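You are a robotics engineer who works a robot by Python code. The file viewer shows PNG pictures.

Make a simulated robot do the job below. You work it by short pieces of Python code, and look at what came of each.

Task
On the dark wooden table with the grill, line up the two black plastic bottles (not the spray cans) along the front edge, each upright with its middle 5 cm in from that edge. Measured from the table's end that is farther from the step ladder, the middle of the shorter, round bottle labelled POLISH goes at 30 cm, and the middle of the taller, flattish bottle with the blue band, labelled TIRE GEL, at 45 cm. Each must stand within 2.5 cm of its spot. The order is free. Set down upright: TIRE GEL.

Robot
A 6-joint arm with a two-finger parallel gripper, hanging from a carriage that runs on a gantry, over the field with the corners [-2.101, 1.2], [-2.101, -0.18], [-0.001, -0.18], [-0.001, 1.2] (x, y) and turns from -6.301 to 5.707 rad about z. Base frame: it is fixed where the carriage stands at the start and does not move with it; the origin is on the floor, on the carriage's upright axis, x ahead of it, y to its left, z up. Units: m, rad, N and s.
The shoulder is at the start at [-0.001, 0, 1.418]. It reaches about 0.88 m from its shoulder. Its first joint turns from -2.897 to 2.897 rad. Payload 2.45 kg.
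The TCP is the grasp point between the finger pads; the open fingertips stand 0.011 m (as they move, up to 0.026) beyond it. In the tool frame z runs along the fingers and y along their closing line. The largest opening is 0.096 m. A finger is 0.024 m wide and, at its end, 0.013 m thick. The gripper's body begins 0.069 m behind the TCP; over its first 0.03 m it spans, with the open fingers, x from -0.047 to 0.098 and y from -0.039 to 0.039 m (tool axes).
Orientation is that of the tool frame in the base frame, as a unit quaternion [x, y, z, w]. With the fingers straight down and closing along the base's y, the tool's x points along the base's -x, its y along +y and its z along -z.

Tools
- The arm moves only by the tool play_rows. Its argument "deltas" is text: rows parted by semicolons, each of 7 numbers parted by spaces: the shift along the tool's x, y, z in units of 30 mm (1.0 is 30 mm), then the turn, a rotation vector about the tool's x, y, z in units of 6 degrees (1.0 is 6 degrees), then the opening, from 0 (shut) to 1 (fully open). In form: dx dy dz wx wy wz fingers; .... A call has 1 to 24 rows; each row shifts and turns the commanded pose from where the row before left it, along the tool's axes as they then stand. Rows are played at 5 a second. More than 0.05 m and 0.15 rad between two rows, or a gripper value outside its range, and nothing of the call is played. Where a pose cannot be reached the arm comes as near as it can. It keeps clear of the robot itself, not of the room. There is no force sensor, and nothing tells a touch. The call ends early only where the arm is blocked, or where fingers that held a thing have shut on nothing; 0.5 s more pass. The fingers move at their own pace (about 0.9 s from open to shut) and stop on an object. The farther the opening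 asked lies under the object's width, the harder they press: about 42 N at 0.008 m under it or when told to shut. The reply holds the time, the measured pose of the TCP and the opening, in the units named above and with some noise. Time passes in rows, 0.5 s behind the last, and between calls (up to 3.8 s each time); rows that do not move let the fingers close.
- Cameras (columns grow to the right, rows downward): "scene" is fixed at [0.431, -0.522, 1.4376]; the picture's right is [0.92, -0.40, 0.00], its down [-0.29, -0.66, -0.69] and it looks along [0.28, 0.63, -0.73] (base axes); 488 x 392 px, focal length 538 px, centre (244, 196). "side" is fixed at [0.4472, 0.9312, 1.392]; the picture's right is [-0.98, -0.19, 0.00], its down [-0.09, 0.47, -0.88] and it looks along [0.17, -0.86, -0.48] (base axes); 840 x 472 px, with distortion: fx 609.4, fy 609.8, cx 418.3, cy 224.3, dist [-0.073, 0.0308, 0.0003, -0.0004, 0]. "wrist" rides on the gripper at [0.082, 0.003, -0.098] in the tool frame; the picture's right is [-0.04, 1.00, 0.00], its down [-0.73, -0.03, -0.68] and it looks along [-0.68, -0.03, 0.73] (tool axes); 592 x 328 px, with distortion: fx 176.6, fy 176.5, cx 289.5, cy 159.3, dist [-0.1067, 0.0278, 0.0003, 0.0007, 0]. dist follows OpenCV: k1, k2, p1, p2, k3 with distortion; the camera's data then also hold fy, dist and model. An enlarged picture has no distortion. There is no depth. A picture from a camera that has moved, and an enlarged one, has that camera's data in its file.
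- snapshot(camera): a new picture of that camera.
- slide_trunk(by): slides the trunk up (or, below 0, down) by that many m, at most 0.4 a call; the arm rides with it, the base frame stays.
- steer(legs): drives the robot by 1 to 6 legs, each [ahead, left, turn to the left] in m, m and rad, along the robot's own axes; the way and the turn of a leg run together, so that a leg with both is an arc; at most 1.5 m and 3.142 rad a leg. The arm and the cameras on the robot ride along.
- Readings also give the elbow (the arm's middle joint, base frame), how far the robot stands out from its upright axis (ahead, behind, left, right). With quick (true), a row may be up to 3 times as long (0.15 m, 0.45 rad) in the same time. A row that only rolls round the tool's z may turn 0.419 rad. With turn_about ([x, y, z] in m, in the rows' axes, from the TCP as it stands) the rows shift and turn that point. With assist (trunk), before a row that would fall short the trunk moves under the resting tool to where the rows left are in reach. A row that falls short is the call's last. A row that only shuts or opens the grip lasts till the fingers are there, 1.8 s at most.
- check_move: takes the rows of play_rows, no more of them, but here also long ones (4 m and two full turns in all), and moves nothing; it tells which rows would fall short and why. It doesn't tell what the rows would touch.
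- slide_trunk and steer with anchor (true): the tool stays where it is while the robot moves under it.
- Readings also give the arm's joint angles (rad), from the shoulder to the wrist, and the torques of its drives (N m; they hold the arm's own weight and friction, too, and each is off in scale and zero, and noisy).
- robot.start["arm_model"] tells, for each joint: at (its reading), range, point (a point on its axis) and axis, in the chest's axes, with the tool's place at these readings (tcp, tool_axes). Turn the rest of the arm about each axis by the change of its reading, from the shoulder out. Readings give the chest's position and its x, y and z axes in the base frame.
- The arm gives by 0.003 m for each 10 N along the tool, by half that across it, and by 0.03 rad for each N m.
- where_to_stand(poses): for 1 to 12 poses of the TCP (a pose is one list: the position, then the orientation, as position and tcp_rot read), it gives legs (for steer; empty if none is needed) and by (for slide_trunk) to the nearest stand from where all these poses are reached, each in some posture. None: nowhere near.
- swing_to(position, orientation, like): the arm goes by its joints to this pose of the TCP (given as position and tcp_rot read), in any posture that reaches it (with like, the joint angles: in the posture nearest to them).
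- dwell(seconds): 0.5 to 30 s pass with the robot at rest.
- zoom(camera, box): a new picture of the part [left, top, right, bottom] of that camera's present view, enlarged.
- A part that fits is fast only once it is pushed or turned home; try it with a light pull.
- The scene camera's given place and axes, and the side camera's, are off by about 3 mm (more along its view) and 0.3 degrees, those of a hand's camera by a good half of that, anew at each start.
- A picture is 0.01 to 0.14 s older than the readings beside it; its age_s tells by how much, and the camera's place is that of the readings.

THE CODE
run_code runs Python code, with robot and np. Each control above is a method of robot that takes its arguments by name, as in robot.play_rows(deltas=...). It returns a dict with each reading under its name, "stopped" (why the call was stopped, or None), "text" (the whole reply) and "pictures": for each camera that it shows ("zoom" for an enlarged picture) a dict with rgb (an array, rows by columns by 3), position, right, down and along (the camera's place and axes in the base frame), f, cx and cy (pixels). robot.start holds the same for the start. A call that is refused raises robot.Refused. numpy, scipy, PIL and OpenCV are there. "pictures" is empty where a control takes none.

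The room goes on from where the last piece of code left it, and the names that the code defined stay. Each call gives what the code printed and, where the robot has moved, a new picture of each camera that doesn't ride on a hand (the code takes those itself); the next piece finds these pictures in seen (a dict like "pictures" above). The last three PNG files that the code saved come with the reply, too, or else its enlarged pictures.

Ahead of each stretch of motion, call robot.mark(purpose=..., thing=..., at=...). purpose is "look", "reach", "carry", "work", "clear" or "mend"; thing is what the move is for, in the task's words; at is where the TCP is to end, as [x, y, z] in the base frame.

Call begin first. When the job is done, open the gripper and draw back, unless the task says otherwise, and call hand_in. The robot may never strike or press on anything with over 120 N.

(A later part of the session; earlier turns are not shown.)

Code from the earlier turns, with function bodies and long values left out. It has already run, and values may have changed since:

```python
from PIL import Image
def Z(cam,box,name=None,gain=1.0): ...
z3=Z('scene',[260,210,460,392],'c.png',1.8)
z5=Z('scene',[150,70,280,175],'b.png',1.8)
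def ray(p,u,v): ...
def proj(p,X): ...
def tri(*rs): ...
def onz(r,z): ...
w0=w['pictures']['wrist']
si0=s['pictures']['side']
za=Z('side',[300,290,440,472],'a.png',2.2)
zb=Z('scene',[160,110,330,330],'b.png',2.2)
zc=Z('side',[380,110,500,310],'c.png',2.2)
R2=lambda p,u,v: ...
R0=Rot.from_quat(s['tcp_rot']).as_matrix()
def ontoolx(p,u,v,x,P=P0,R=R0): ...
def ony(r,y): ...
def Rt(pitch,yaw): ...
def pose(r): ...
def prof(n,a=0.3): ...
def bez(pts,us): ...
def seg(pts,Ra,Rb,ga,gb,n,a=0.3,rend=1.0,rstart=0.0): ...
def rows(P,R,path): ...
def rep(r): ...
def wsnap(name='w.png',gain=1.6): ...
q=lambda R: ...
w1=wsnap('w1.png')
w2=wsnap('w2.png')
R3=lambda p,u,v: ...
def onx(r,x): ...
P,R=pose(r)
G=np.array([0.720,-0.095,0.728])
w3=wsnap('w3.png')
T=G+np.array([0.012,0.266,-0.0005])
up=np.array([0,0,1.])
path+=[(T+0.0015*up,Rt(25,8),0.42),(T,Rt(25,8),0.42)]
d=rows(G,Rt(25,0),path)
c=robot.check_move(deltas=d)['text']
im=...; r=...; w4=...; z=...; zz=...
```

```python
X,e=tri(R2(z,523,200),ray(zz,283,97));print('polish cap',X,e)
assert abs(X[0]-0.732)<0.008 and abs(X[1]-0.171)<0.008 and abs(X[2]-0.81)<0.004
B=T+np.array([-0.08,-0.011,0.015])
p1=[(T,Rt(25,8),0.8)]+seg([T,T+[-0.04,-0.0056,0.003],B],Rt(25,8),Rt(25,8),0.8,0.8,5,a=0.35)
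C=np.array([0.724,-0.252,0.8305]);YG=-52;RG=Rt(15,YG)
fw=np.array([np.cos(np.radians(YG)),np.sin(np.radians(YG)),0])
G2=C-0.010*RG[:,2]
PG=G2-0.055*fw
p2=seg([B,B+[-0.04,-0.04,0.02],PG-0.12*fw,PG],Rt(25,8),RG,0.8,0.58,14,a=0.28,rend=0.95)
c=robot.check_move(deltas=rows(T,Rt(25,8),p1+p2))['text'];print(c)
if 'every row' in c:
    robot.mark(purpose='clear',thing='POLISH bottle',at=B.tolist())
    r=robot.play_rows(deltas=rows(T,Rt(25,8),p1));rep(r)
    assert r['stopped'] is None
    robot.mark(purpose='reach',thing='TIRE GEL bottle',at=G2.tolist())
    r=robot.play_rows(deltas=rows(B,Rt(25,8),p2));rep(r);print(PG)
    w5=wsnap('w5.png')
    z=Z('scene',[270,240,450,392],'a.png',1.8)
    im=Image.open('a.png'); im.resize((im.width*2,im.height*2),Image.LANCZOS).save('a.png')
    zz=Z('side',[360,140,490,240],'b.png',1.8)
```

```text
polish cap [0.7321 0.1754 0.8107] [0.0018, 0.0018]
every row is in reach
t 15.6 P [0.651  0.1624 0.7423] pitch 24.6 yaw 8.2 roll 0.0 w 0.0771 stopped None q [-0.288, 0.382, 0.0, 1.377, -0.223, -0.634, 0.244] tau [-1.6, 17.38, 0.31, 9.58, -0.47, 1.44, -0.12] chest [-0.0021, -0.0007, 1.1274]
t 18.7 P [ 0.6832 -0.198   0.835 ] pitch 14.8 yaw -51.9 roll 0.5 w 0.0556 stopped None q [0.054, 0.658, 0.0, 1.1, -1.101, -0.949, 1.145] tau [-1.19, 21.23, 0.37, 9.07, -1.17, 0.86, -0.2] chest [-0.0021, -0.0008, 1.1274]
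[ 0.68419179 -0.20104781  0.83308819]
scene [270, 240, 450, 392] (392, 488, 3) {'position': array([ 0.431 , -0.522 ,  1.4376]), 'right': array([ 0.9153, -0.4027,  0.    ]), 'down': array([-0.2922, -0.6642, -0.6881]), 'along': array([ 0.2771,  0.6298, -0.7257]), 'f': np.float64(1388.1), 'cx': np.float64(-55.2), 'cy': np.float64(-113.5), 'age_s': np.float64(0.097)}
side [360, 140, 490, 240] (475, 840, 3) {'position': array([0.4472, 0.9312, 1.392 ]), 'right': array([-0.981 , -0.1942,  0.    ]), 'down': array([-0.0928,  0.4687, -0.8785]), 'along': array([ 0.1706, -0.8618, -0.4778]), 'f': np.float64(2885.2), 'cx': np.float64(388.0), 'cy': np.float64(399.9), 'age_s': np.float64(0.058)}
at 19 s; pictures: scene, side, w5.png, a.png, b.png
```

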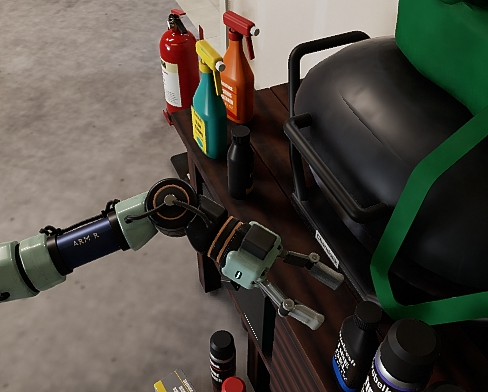

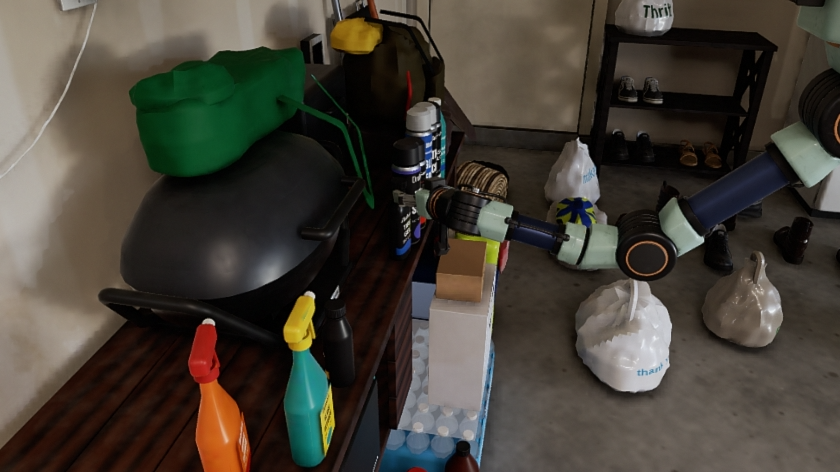

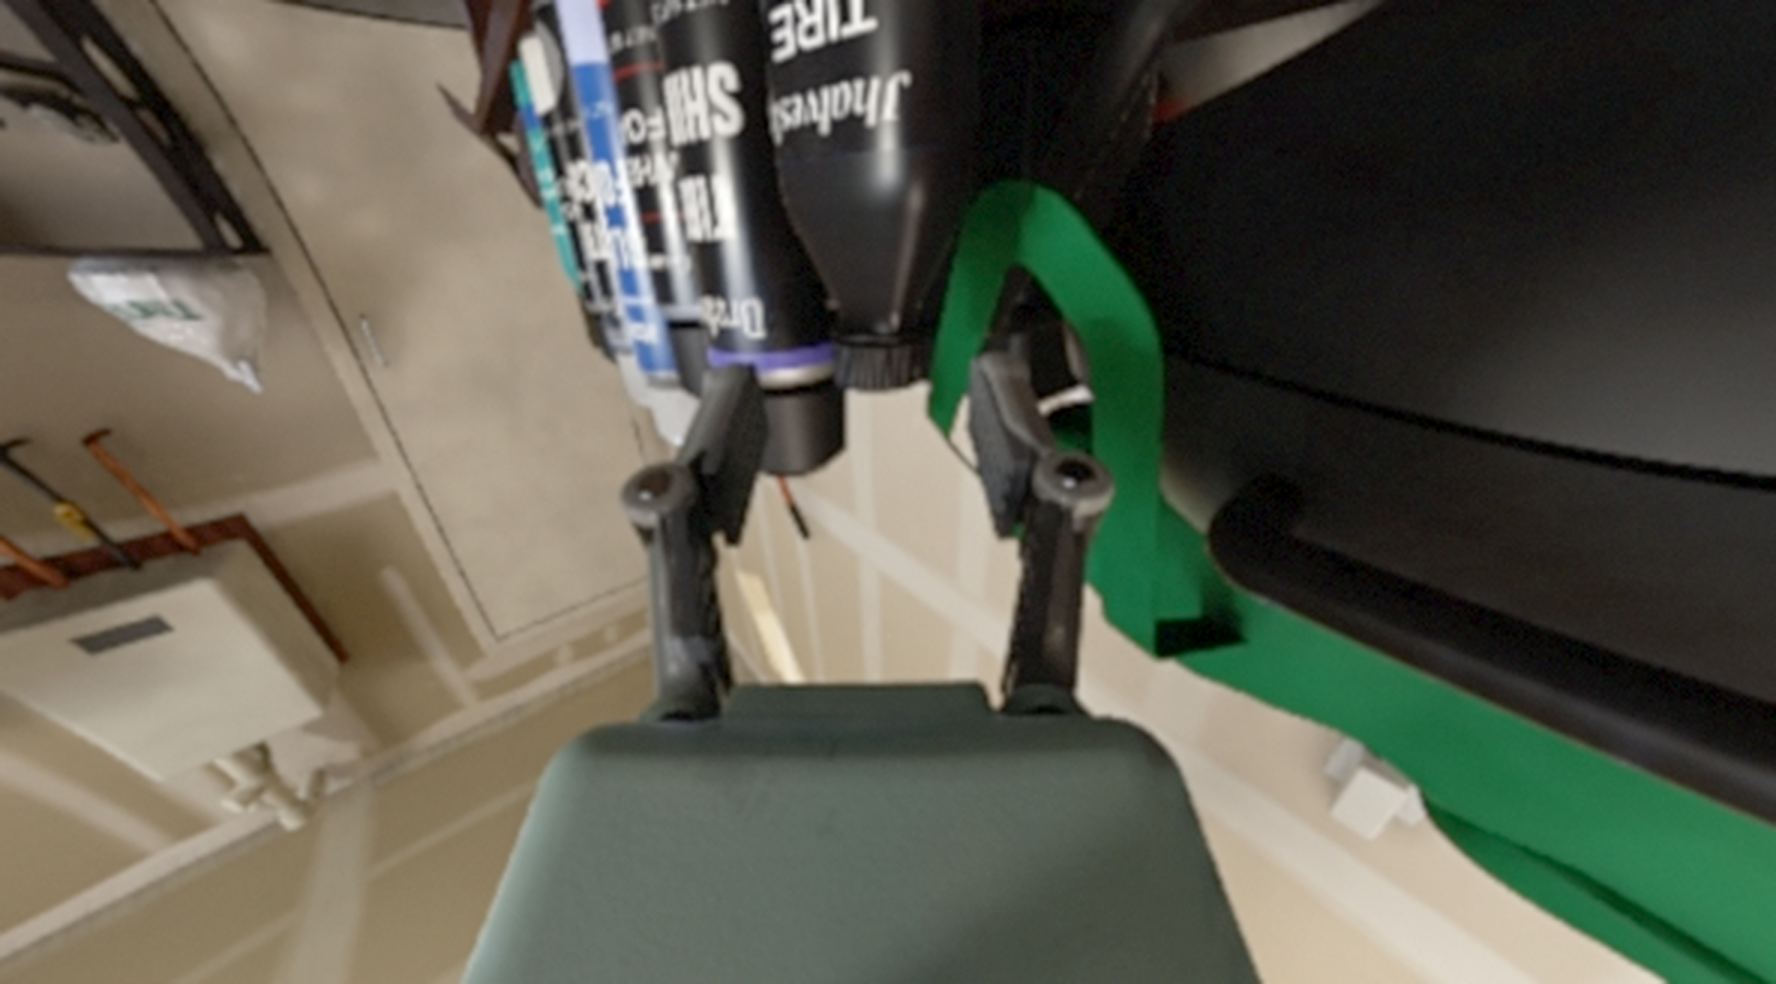

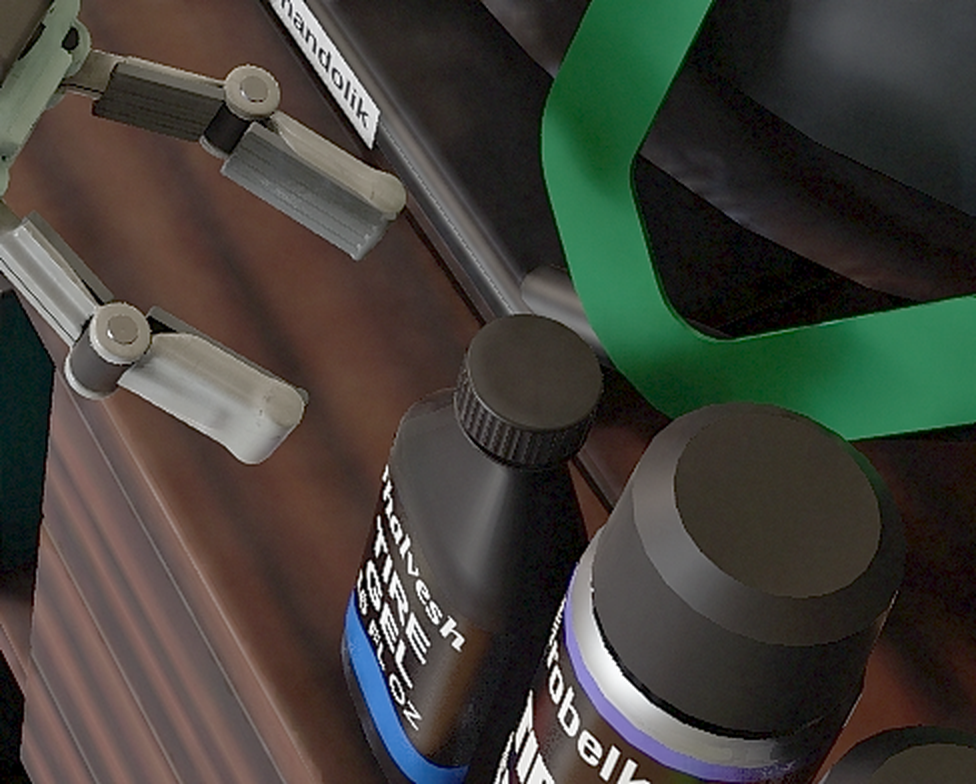

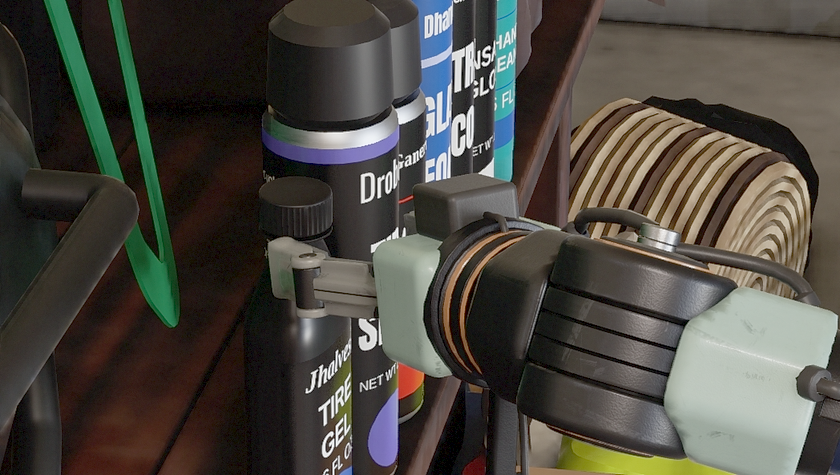

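```python
Rc=lambda p:np.stack([p['right'],p['down'],p['along']],1)
Rtc=R0.T@Rc(w0); tc=np.array([0.082,0.003,-0.098])
def tool_from_cam(p):
    R=Rc(p)@Rtc.T;return p['position']-R@tc,R
for p in (w0,w2,w3,w4,w5): print(tool_from_cam(p)[0].round(4))
def onplane(r,n,X):
    o,d=r;return o+d*((X-o)@n)/(d@n)
lat=RG[:,1]
for nm,(u,v) in dict(capL=(835,362),capR=(931,358),neckL=(840,325),neckR=(922,322)).items():
    X=onplane(R3(w5,u,v),fw,C);print(nm,X.round(4),'lat',round((X-C)@lat,4))
for nm,(u,v) in dict(top=(884,390),bot=(882,343)).items():
    X=onplane(R3(w5,u,v),fw,C-0.0175*fw);print(nm,X.round(4))
Pw,Rw=tool_from_cam(w5)
print('tcp lat',(Pw-C)@lat,'fw',(Pw-C)@fw)
print('knuckles',ontoolx(w5,651/3-.33,484/3-.33,0.014,Pw,Rw),ontoolx(w5,1072/3-.33,470/3-.33,0.014,Pw,Rw))
# scene camera: knuckle tops and tips against the cap, near the same height
for nm,(u,v,zq) in dict(k1=(252,89,0.853),k2=(120,328,0.853),t1=(388,220,0.839),t2=(303,392,0.839),t2out=(262,430,0.839),cap=(534,372,0.84),can=(778,510,0.902)).items():
    X=onz(R2(z,u,v),zq);print(nm,'fw %.4f lat %.4f'%((X-C)@fw,(X-C)@lat))
print(tri(R2(z,252,89),ray(zz,307,255)))
```

```text
[0.3755 0.0161 0.9492]
[ 0.6406 -0.096   0.7354]
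[ 0.7202 -0.0922  0.7312]
[0.7303 0.1739 0.7305]
[ 0.6827 -0.1968  0.8375]
capL [ 0.7148 -0.2592  0.8336] lat -0.0117
capR [ 0.7416 -0.2382  0.8337] lat 0.0223
neckL [ 0.7169 -0.2575  0.8206] lat -0.009
neckR [ 0.7392 -0.2401  0.8209] lat 0.0193
top [ 0.7173 -0.235   0.8389]
bot [ 0.7173 -0.235   0.8233]
tcp lat 0.001481967595109758 fw -0.0689312187617289
knuckles [ 0.014  -0.0429 -0.0237] [ 0.014   0.0388 -0.0235]
k1 fw -0.0926 lat 0.0357
k2 fw -0.0923 lat -0.0465
t1 fw -0.0481 lat 0.0239
t2 fw -0.0481 lat -0.0334
t2out fw -0.0528 lat -0.0479
cap fw 0.0000 lat -0.0019
can fw 0.0602 lat -0.0504
(array([ 0.6965, -0.1576,  0.8546]), [0.0019, 0.0019])
at 19 s; pictures: none, as the robot has not moved
```

```python
G3=PG+0.063*fw+0.004*lat-0.0035*up
path=seg([PG,PG+0.025*fw+0.004*lat-0.0035*up,G3],RG,RG,0.58,0.58,6,a=0.4)+[(G3,RG,0.22)]
r=robot.play_rows(deltas=rows(PG,RG,path));rep(r)
w6=wsnap('w6.png');print(tool_from_cam(w6)[0])
z=Z('scene',[270,240,450,392],'a.png',1.8)
im=Image.open('a.png'); im.resize((im.width*2,im.height*2),Image.LANCZOS).save('a.png')
zz=Z('side',[360,140,490,265],'b.png',1.8)
```

```text
t 20.9 P [ 0.7229 -0.246   0.8311] pitch 15.2 yaw -51.8 roll 0.2 w 0.0324 stopped None q [0.133, 0.873, 0.0, 0.686, -1.213, -0.801, 1.33] tau [-0.83, 24.04, 0.31, 9.27, -1.12, 0.52, -0.18] chest [-0.0021, -0.0006, 1.1274]
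[ 0.7260783  -0.24592666  0.83181729]
scene [270, 240, 450, 392] (392, 488, 3) {'position': array([ 0.431 , -0.522 ,  1.4376]), 'right': array([ 0.9153, -0.4027,  0.    ]), 'down': array([-0.2922, -0.6642, -0.6881]), 'along': array([ 0.2771,  0.6298, -0.7257]), 'f': np.float64(1388.1), 'cx': np.float64(-55.2), 'cy': np.float64(-113.5), 'age_s': np.float64(0.074)}
side [360, 140, 490, 265] (475, 840, 3) {'position': array([0.4472, 0.9312, 1.392 ]), 'right': array([-0.981 , -0.1942,  0.    ]), 'down': array([-0.0928,  0.4687, -0.8785]), 'along': array([ 0.1706, -0.8618, -0.4778]), 'f': np.float64(2308.6), 'cx': np.float64(394.4), 'cy': np.float64(320.0), 'age_s': np.float64(0.102)}
at 21 s; pictures: scene, side, w6.png, a.png, b.png
```

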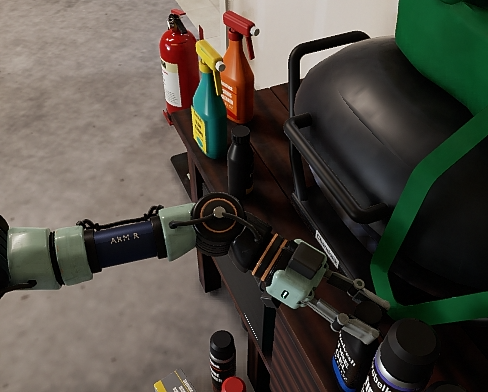

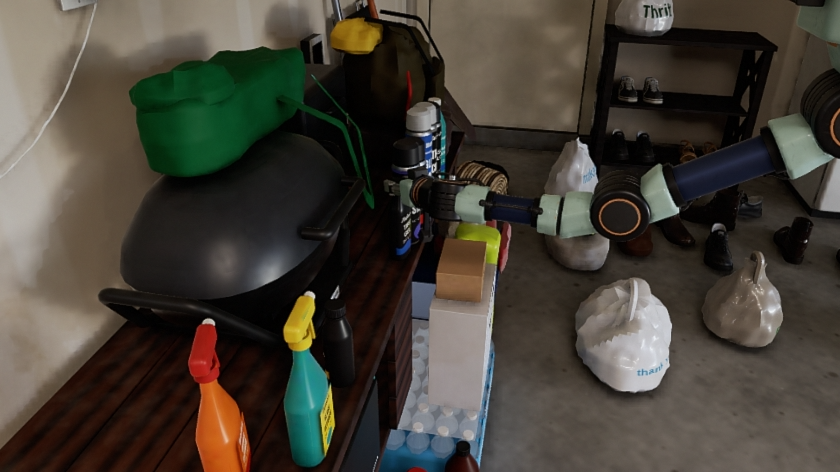

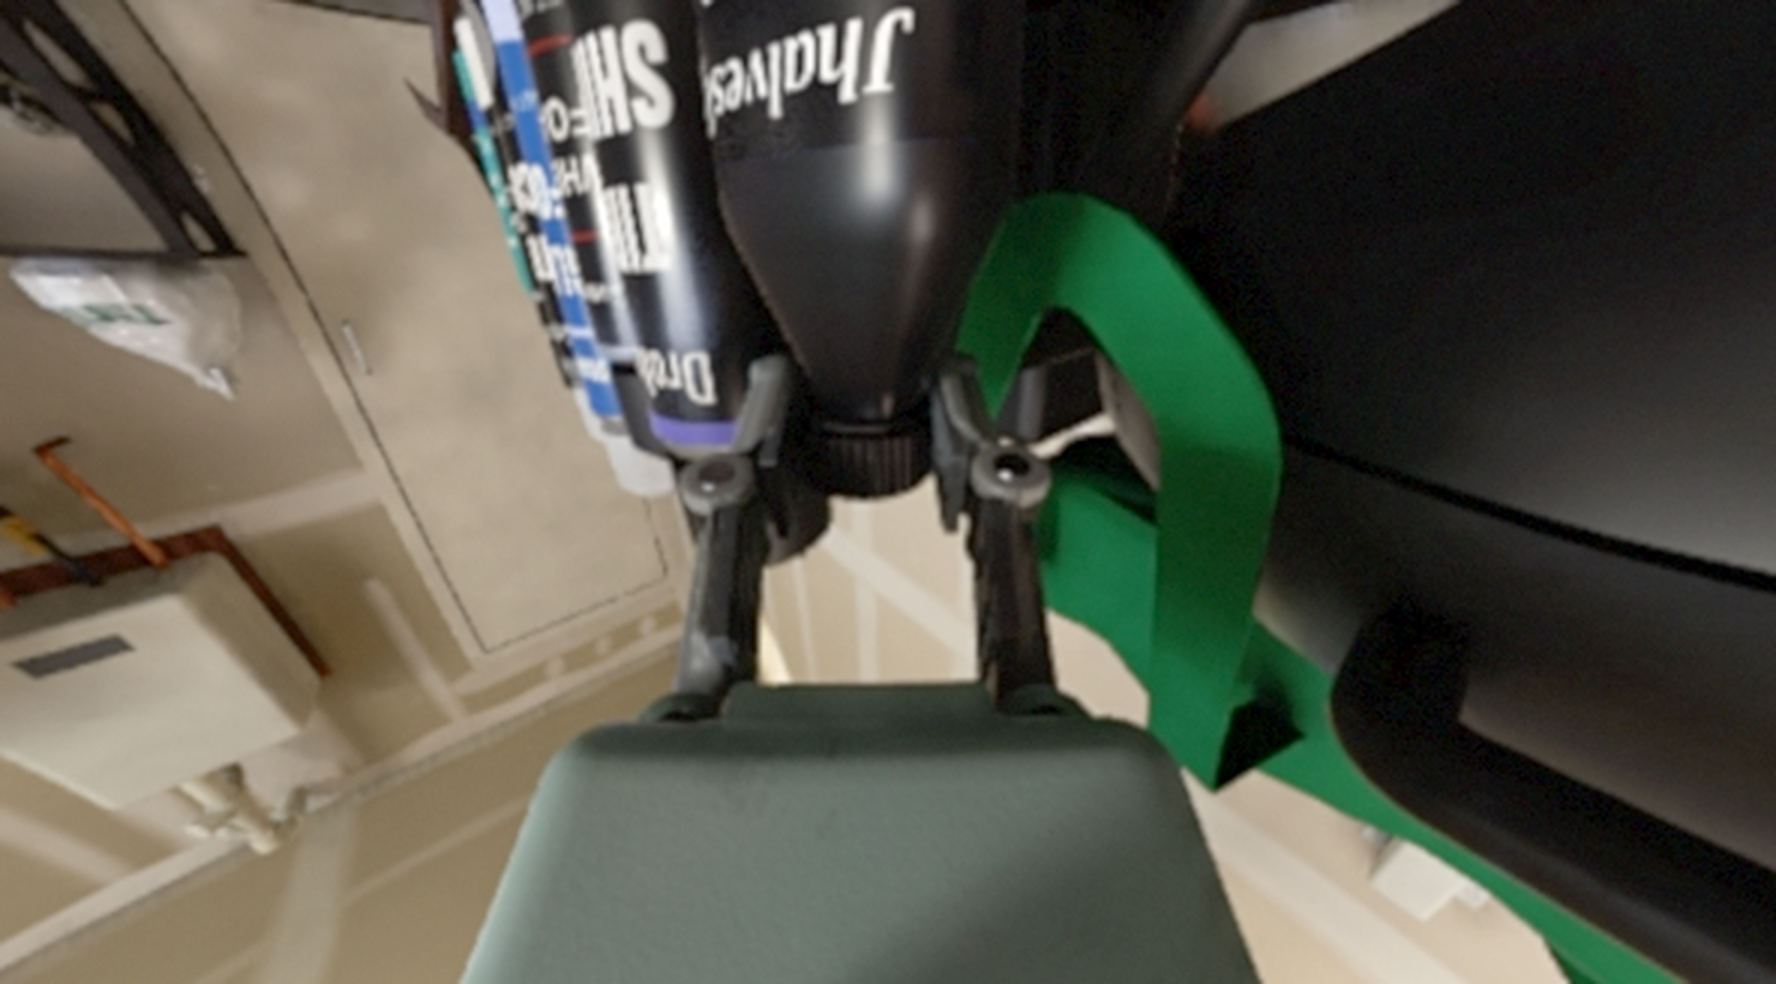

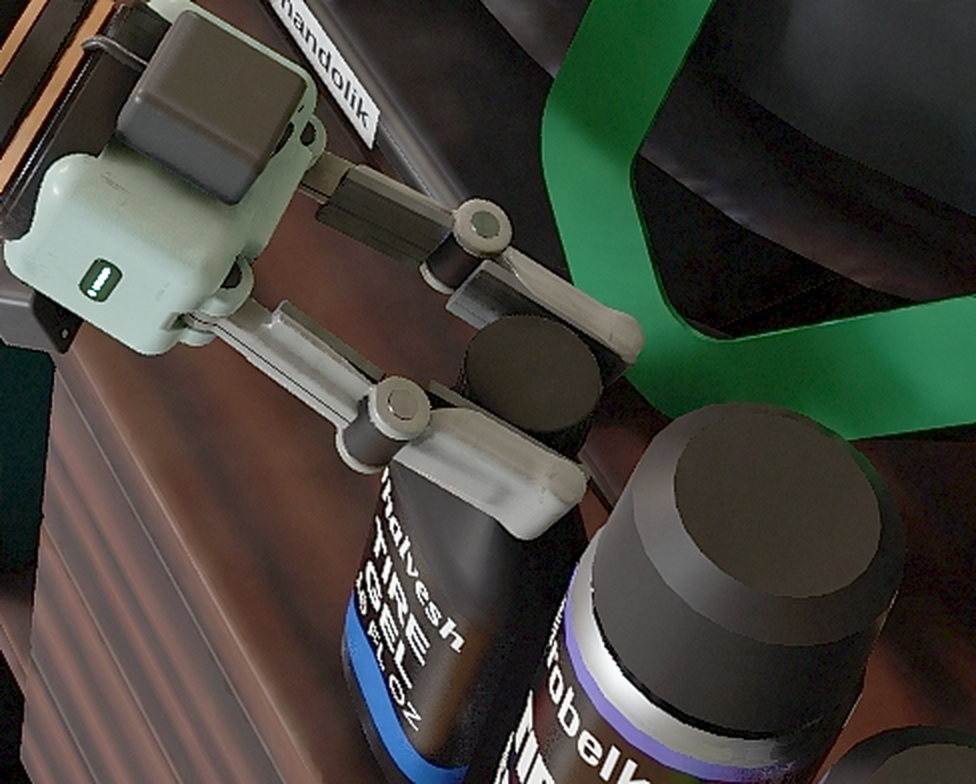

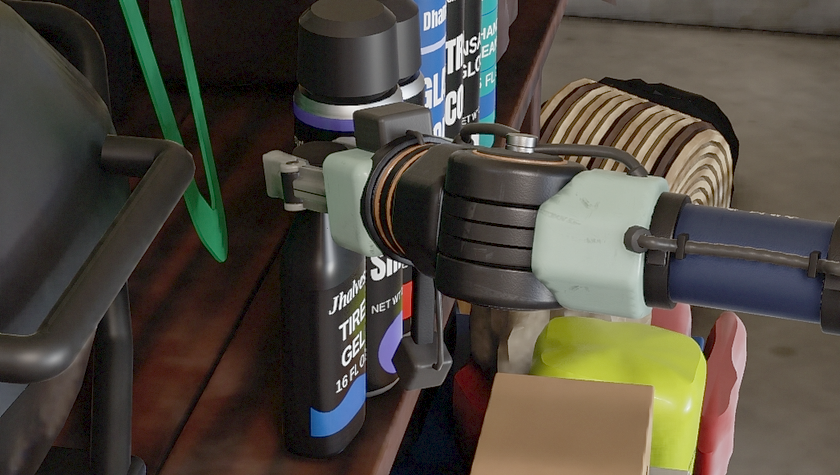

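```python
RP=Rt(15,-42);fwp=np.array([np.cos(np.radians(-42)),np.sin(np.radians(-42)),0])
T2=G3+np.array([0.732-0.724,0.023+0.253,-0.0005])+0.007*fw-0.007*fwp
path=seg([G3,G3+0.028*up,G3+0.02*up+[-0.018,0.03,0],T2+0.02*up+[-0.022,-0.03,0],T2+0.02*up,T2+0.004*up],RG,RP,0.22,0.22,18,a=0.4,rend=0.92,rstart=0.1)
path+=[(T2+0.0015*up,RP,0.22),(T2,RP,0.22)]
d=rows(G3,RG,path)
c=robot.check_move(deltas=d)['text'];print(c)
if 'every row' in c:
    robot.mark(purpose='carry',thing='TIRE GEL bottle',at=T2.tolist())
    r=robot.play_rows(deltas=d);rep(r)
    w7=wsnap('w7.png');print(tool_from_cam(w7)[0])
    z=Z('scene',[190,115,350,275],'a.png',1.8)
    im=Image.open('a.png'); im.resize((im.width*2,im.height*2),Image.LANCZOS).save('a.png')
    zz=Z('side',[310,225,440,350],'b.png',1.8)
```

```text
every row is in reach
t 25.2 P [0.7289 0.0289 0.8304] pitch 15.1 yaw -42.0 roll 0.1 w 0.0324 stopped None q [-0.293, 0.867, 0.0, 0.695, -1.271, -1.042, 1.426] tau [-0.68, 26.79, 0.33, 9.76, -1.96, 0.56, -0.08] chest [-0.0024, -0.0007, 1.1275]
[0.73238389 0.02881695 0.83217184]
scene [190, 115, 350, 275] (392, 488, 3) {'position': array([ 0.431 , -0.522 ,  1.4376]), 'right': array([ 0.9153, -0.4027,  0.    ]), 'down': array([-0.2922, -0.6642, -0.6881]), 'along': array([ 0.2771,  0.6298, -0.7257]), 'f': np.float64(1318.7), 'cx': np.float64(180.3), 'cy': np.float64(198.4), 'age_s': np.float64(0.045)}
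side [310, 225, 440, 350] (475, 840, 3) {'position': array([0.4472, 0.9312, 1.392 ]), 'right': array([-0.981 , -0.1942,  0.    ]), 'down': array([-0.0928,  0.4687, -0.8785]), 'along': array([ 0.1706, -0.8618, -0.4778]), 'f': np.float64(2303.7), 'cx': np.float64(584.4), 'cy': np.float64(-2.7), 'age_s': np.float64(0.073)}
at 25 s; pictures: scene, side, w7.png, a.png, b.png
```

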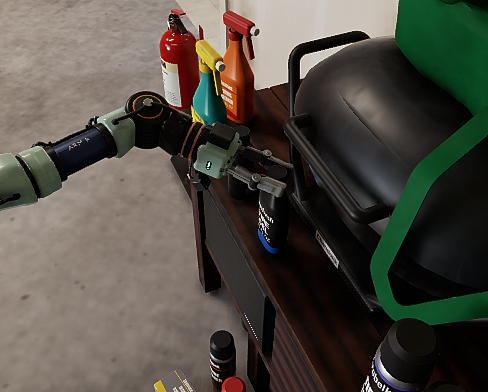

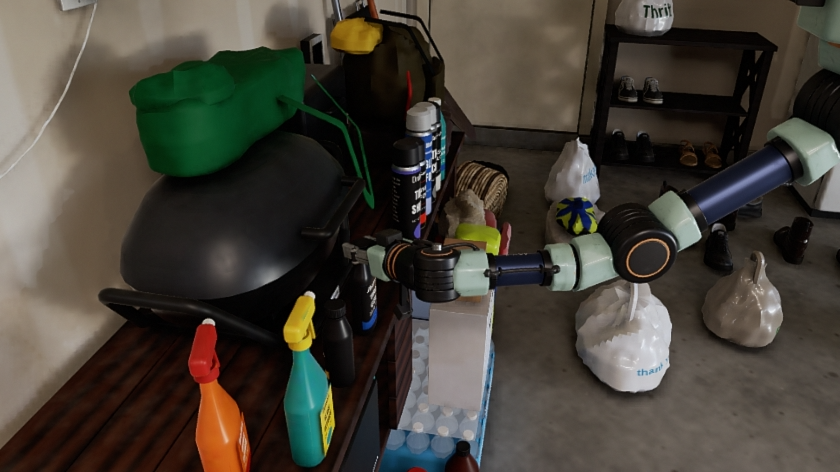

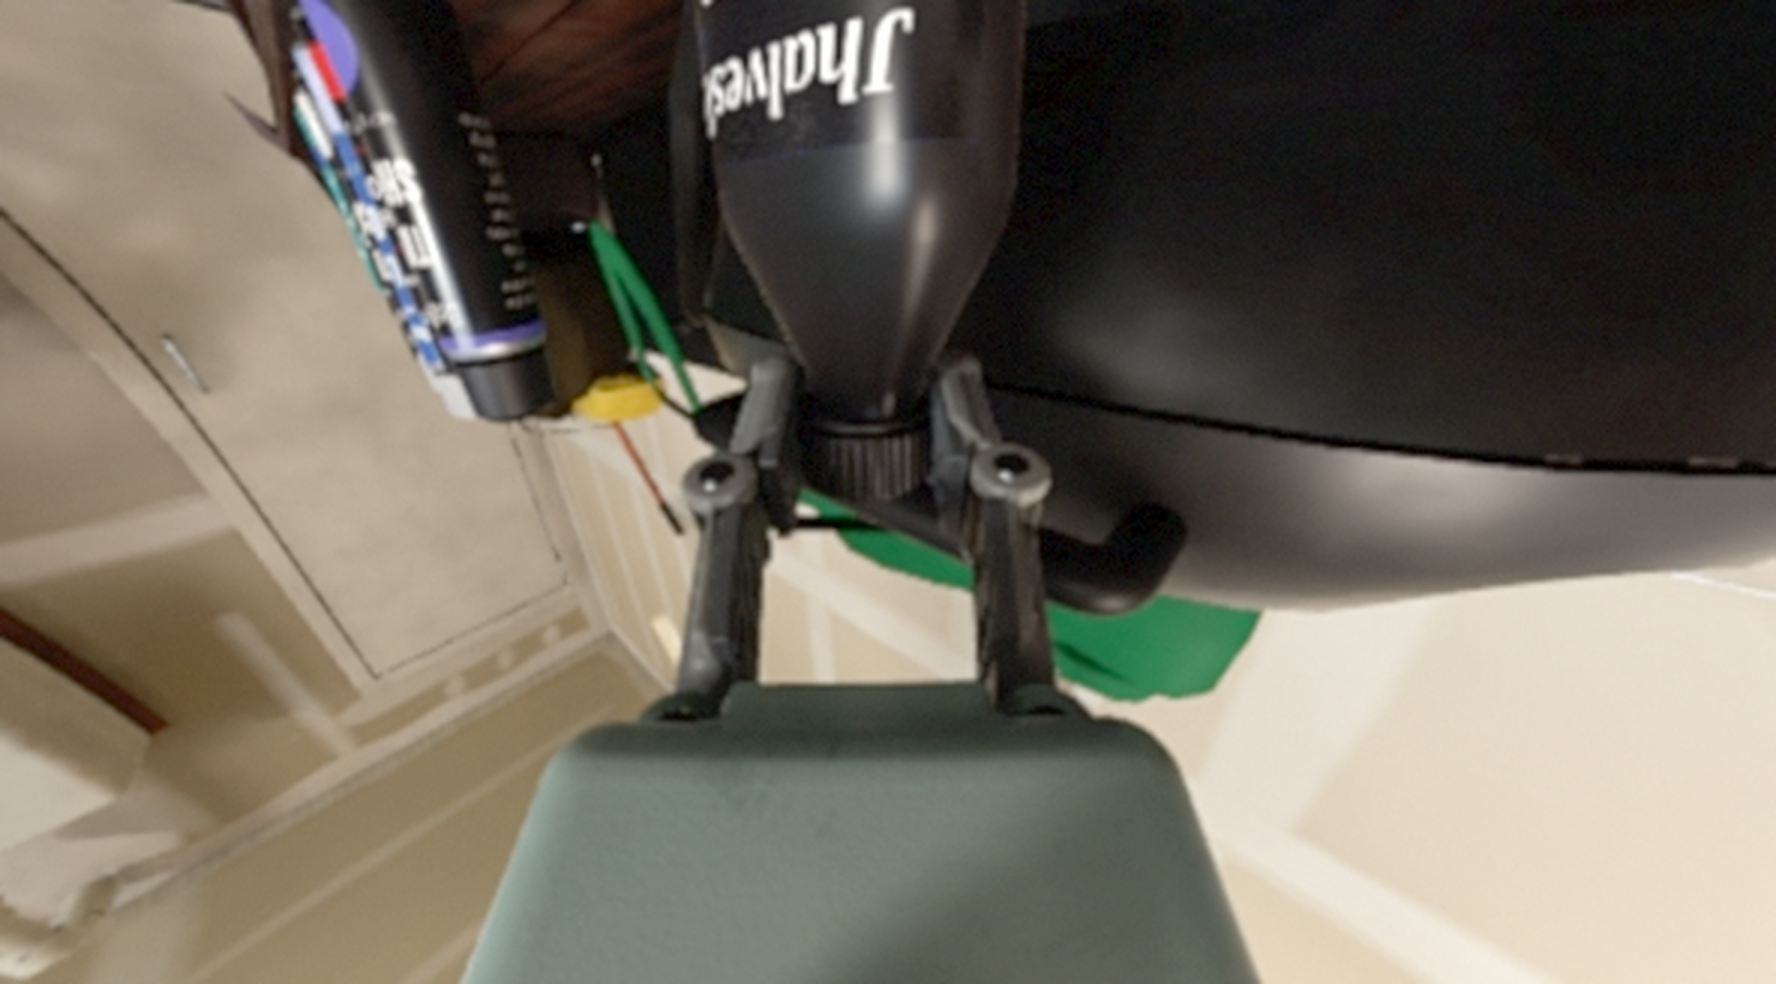

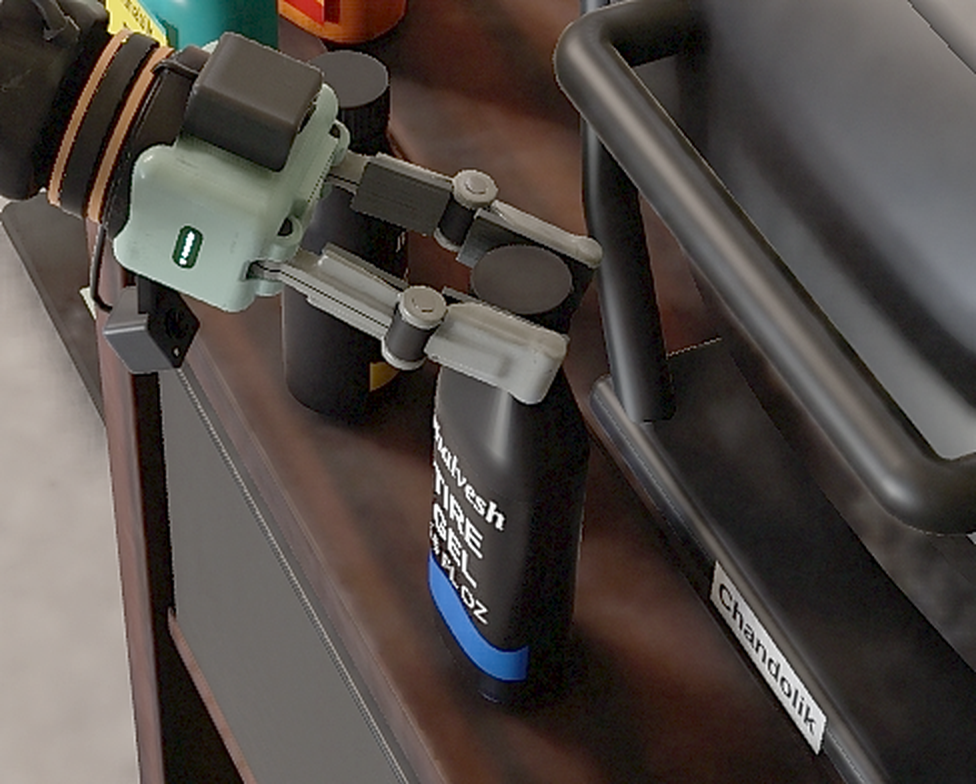

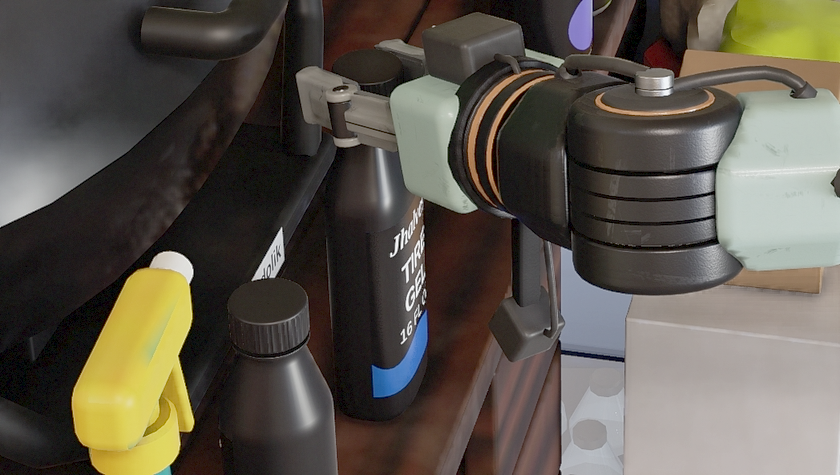

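```python
print('gel cap',tri(R2(z,521,279),ray(zz,368,67)))
print('polish cap',tri(R2(z,346,79),ray(zz,268,302)))
za2=Z('scene',[245,215,305,265],'a.png',2.2)
im=Image.open('a.png'); im.resize((im.width*2,im.height*2),Image.LANCZOS).save('a.png')
zb2=Z('side',[320,290,420,346],'b.png',2.2)
```

```text
gel cap (array([0.7299, 0.0248, 0.8401]), [0.0015, 0.0015])
polish cap (array([0.7327, 0.1744, 0.8099]), [0.0015, 0.0015])
scene [245, 215, 305, 265] (392, 488, 3) {'position': array([ 0.431 , -0.522 ,  1.4376]), 'right': array([ 0.9153, -0.4027,  0.    ]), 'down': array([-0.2922, -0.6642, -0.6881]), 'along': array([ 0.2771,  0.6298, -0.7257]), 'f': np.float64(4219.8), 'cx': np.float64(1.0), 'cy': np.float64(-149.0), 'age_s': np.float64(0.045)}
side [320, 290, 420, 346] (475, 840, 3) {'position': array([0.4472, 0.9312, 1.392 ]), 'right': array([-0.981 , -0.1942,  0.    ]), 'down': array([-0.0928,  0.4687, -0.8785]), 'along': array([ 0.1706, -0.8618, -0.4778]), 'f': np.float64(5094.3), 'cx': np.float64(825.4), 'cy': np.float64(-548.0), 'age_s': np.float64(0.073)}
at 25 s; pictures: a.png, b.png
```

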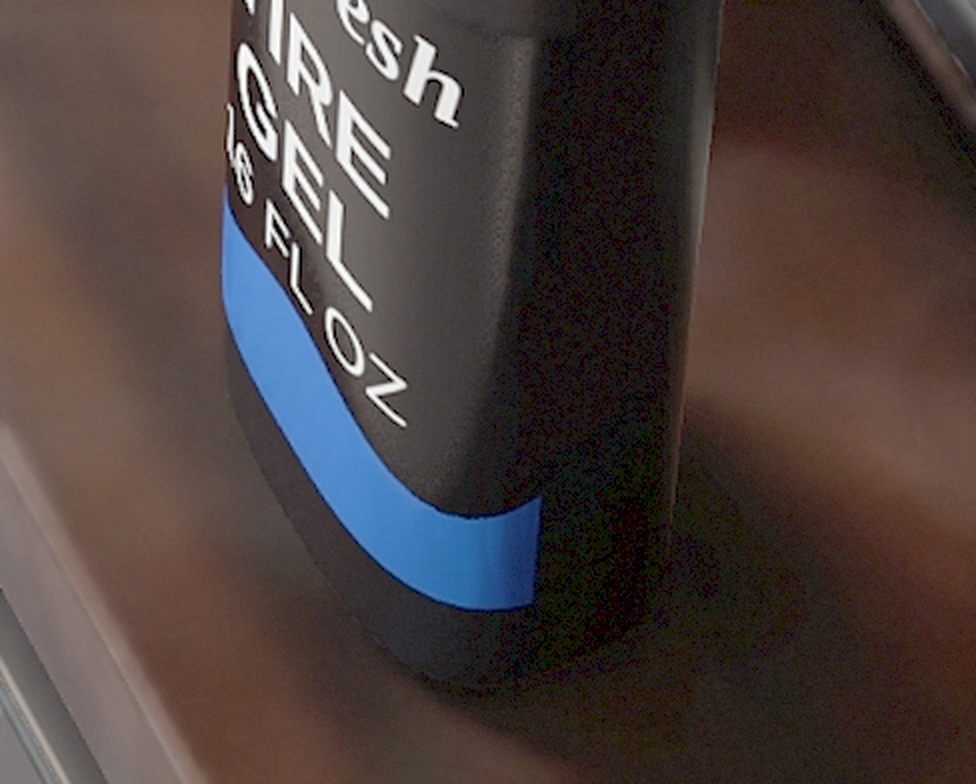

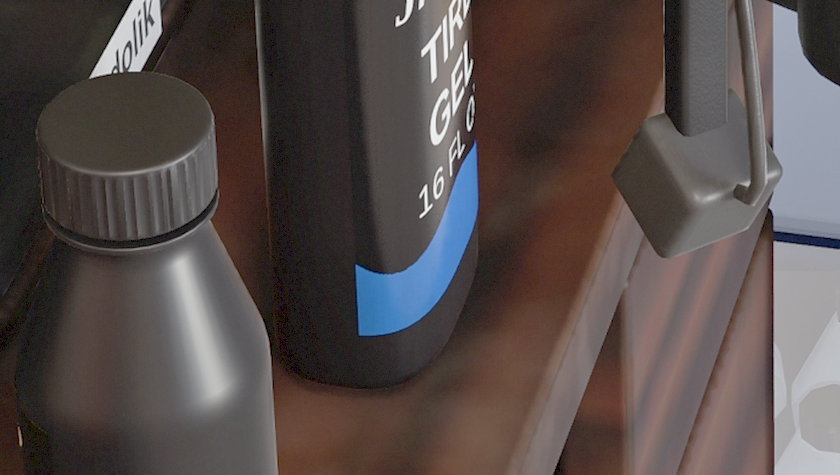

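```python
T3=T2-0.0015*up
E=np.array([0.60,0.075,0.87])
path=[(T3,RP,0.22),(T3,RP,0.58)]+seg([T3,T3-0.05*fwp+0.003*up,T3-0.085*fwp+0.015*up,E],RP,Rt(20,-28),0.58,1.0,9,a=0.35,rstart=0.4)
d=rows(T2,RP,path)
c=robot.check_move(deltas=d)['text'];print(c)
if 'every row' in c:
    robot.mark(purpose='clear',thing='TIRE GEL bottle',at=E.tolist())
    r=robot.play_rows(deltas=d);rep(r)
    z=Z('scene',[160,100,350,275],'a.png',1.8)
    im=Image.open('a.png'); im.resize((im.width*2,im.height*2),Image.LANCZOS).save('a.png')
    zz=Z('side',[290,230,440,400],'b.png',1.8)
    now=robot.snapshot(camera='side')['pictures']['side']['rgb']
    Image.fromarray(np.clip(np.abs(now.astype(int)-si0['rgb'])*4,0,255).astype(np.uint8)).save('c.png')
```

```text
every row is in reach
t 28.2 P [0.5964 0.0775 0.8726] pitch 19.6 yaw -27.8 roll 0.3 w 0.096 stopped None q [-0.398, 0.394, 0.0, 1.733, -0.878, -1.232, 0.773] tau [-1.06, 16.6, 0.28, 8.52, -1.02, 1.13, -0.19] chest [-0.002, -0.0006, 1.1274]
scene [160, 100, 350, 275] (392, 488, 3) {'position': array([ 0.431 , -0.522 ,  1.4376]), 'right': array([ 0.9153, -0.4027,  0.    ]), 'down': array([-0.2922, -0.6642, -0.6881]), 'along': array([ 0.2771,  0.6298, -0.7257]), 'f': np.float64(1205.7), 'cx': np.float64(219.4), 'cy': np.float64(215.0), 'age_s': np.float64(0.104)}
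side [290, 230, 440, 400] (475, 840, 3) {'position': array([0.4472, 0.9312, 1.392 ]), 'right': array([-0.981 , -0.1942,  0.    ]), 'down': array([-0.0928,  0.4687, -0.8785]), 'along': array([ 0.1706, -0.8618, -0.4778]), 'f': np.float64(1687.8), 'cx': np.float64(568.8), 'cy': np.float64(-16.0), 'age_s': np.float64(0.065)}
at 28 s; pictures: scene, side, a.png, b.png, c.png
```

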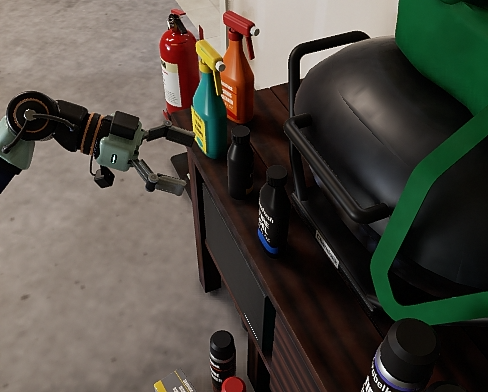

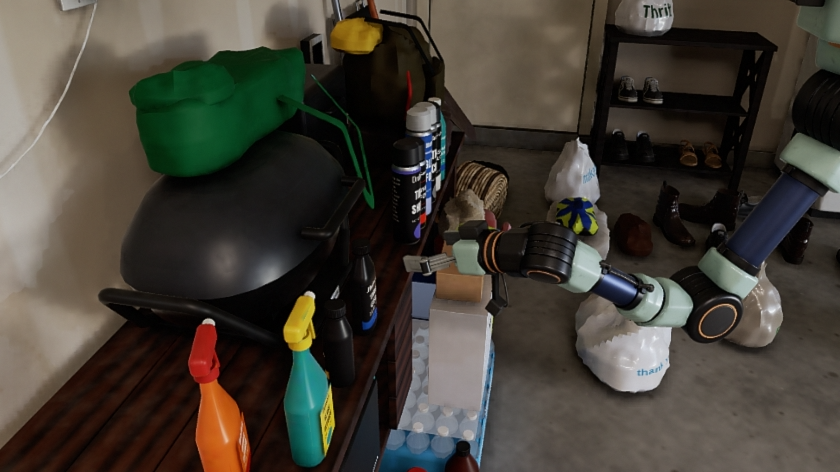

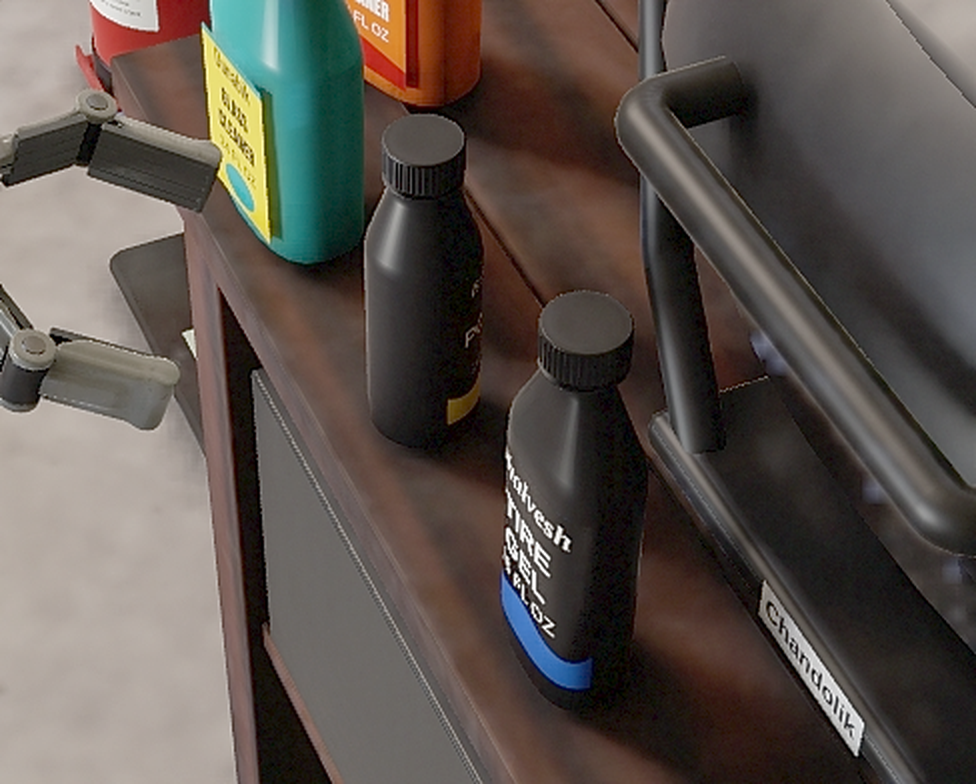

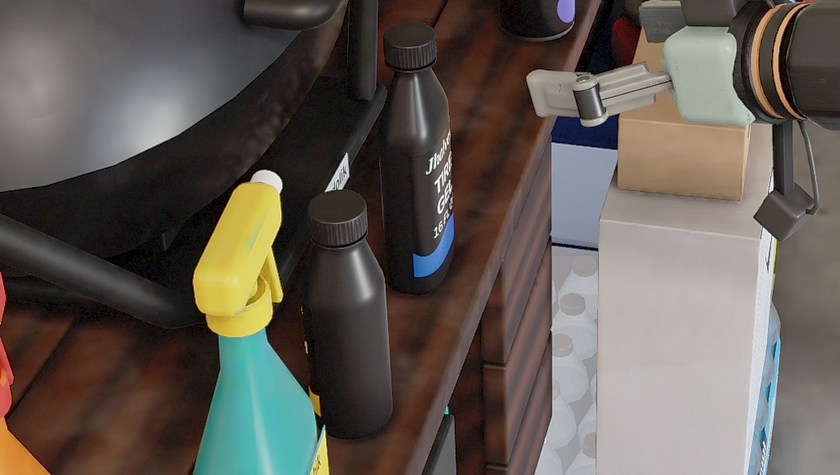

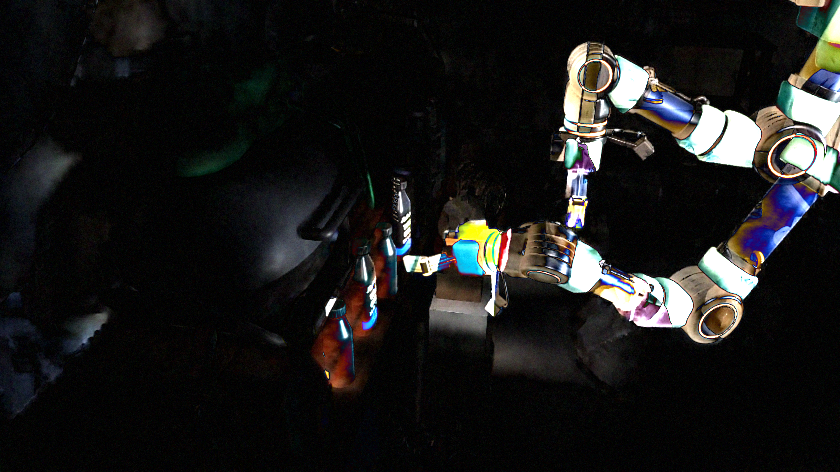

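```python
for nm,X in (('polish',tri(R2(z,424,139),ray(zz,337,207))[0]),('gel',tri(R2(z,587,321),ray(zz,410,35))[0])):
    print(nm,X,'from end %.3f, in from edge %.3f'%(0.472-X[1],X[0]-0.682))
w8=wsnap('w8.png')
z=Z('side',[700,0,840,220],'a.png',1.8)
```

```text
polish [0.7323 0.1747 0.8102] from end 0.297, in from edge 0.050
gel [0.7303 0.0249 0.8403] from end 0.447, in from edge 0.048
side [700, 0, 840, 220] (475, 840, 3) {'position': array([0.4472, 0.9312, 1.392 ]), 'right': array([-0.981 , -0.1942,  0.    ]), 'down': array([-0.0928,  0.4687, -0.8785]), 'along': array([ 0.1706, -0.8618, -0.4778]), 'f': np.float64(1267.8), 'cx': np.float64(-107.7), 'cy': np.float64(483.6), 'age_s': np.float64(0.065)}
at 28 s; pictures: w8.png, a.png
```

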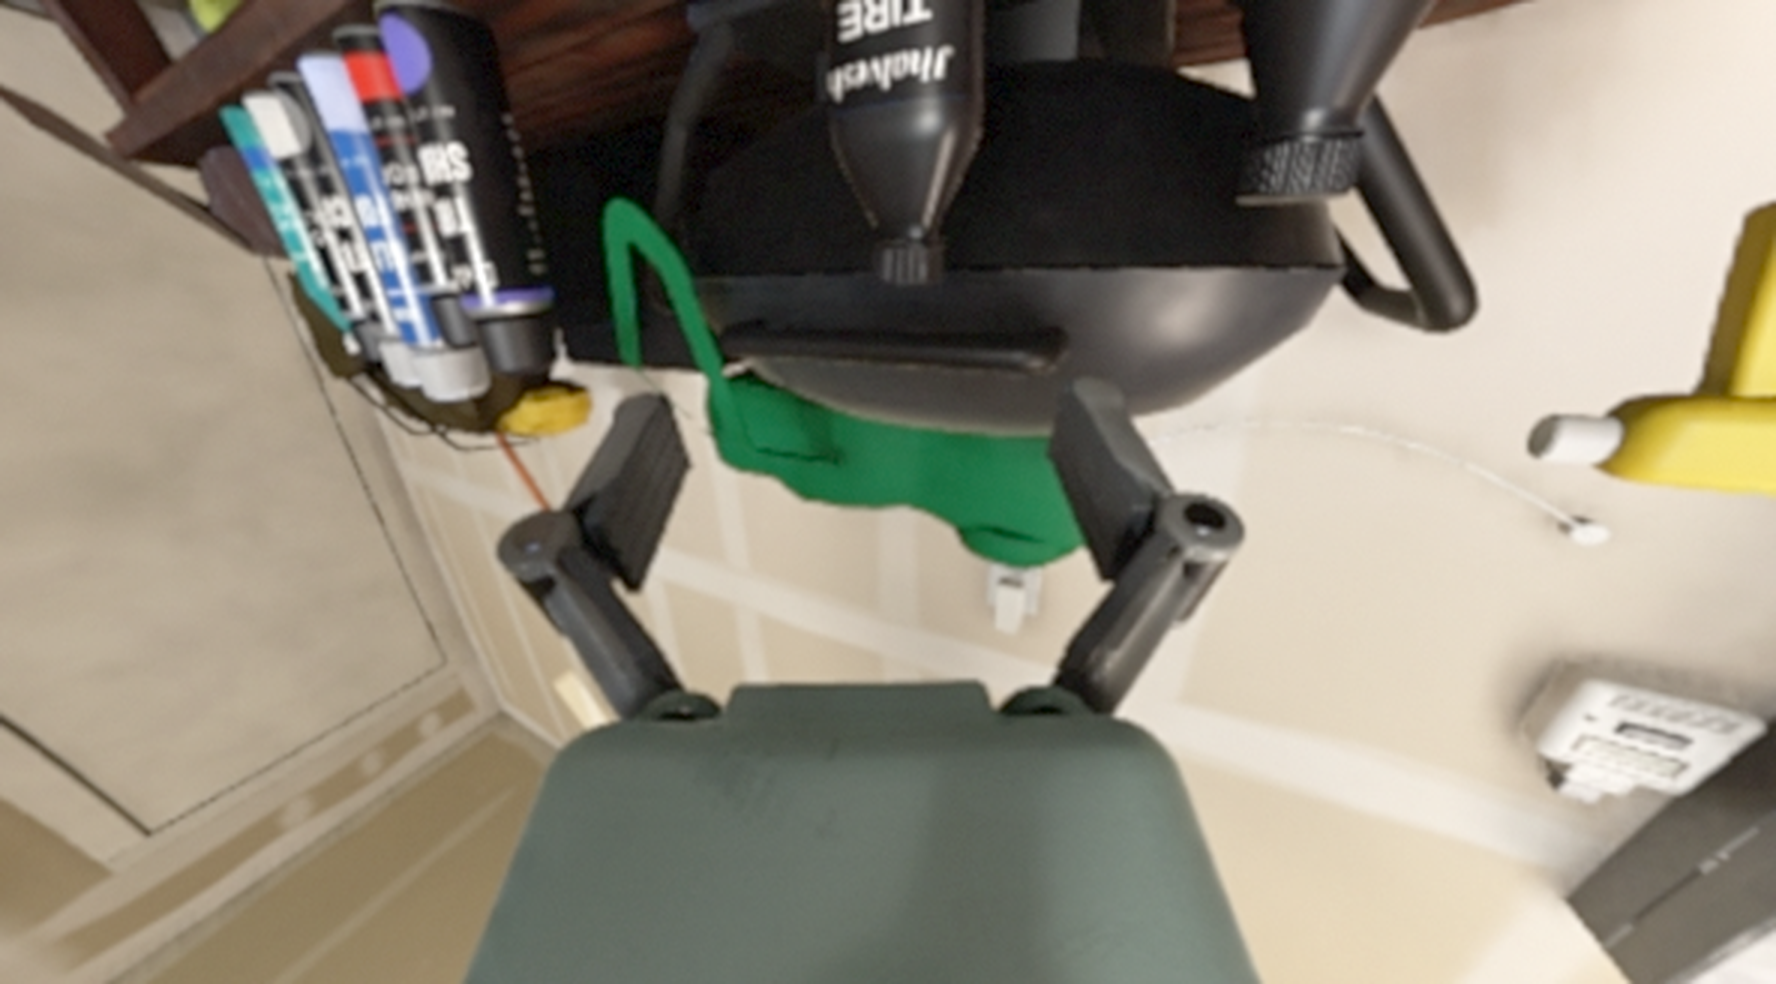

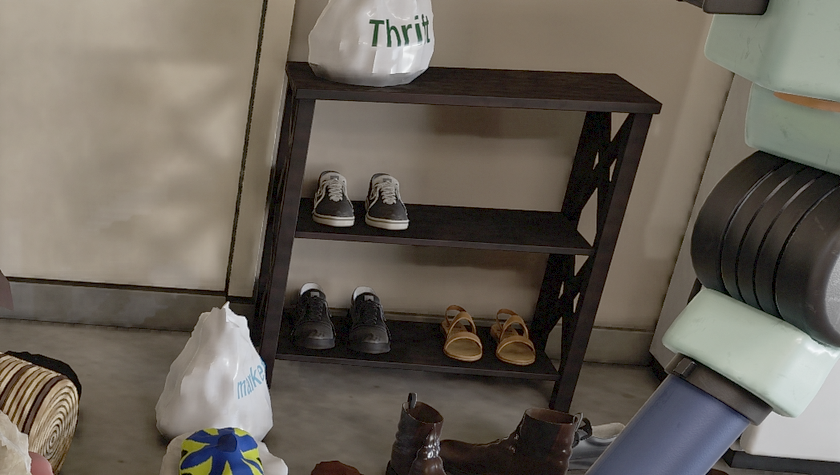

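Request:
hand_in()

```text
Handed in.
```

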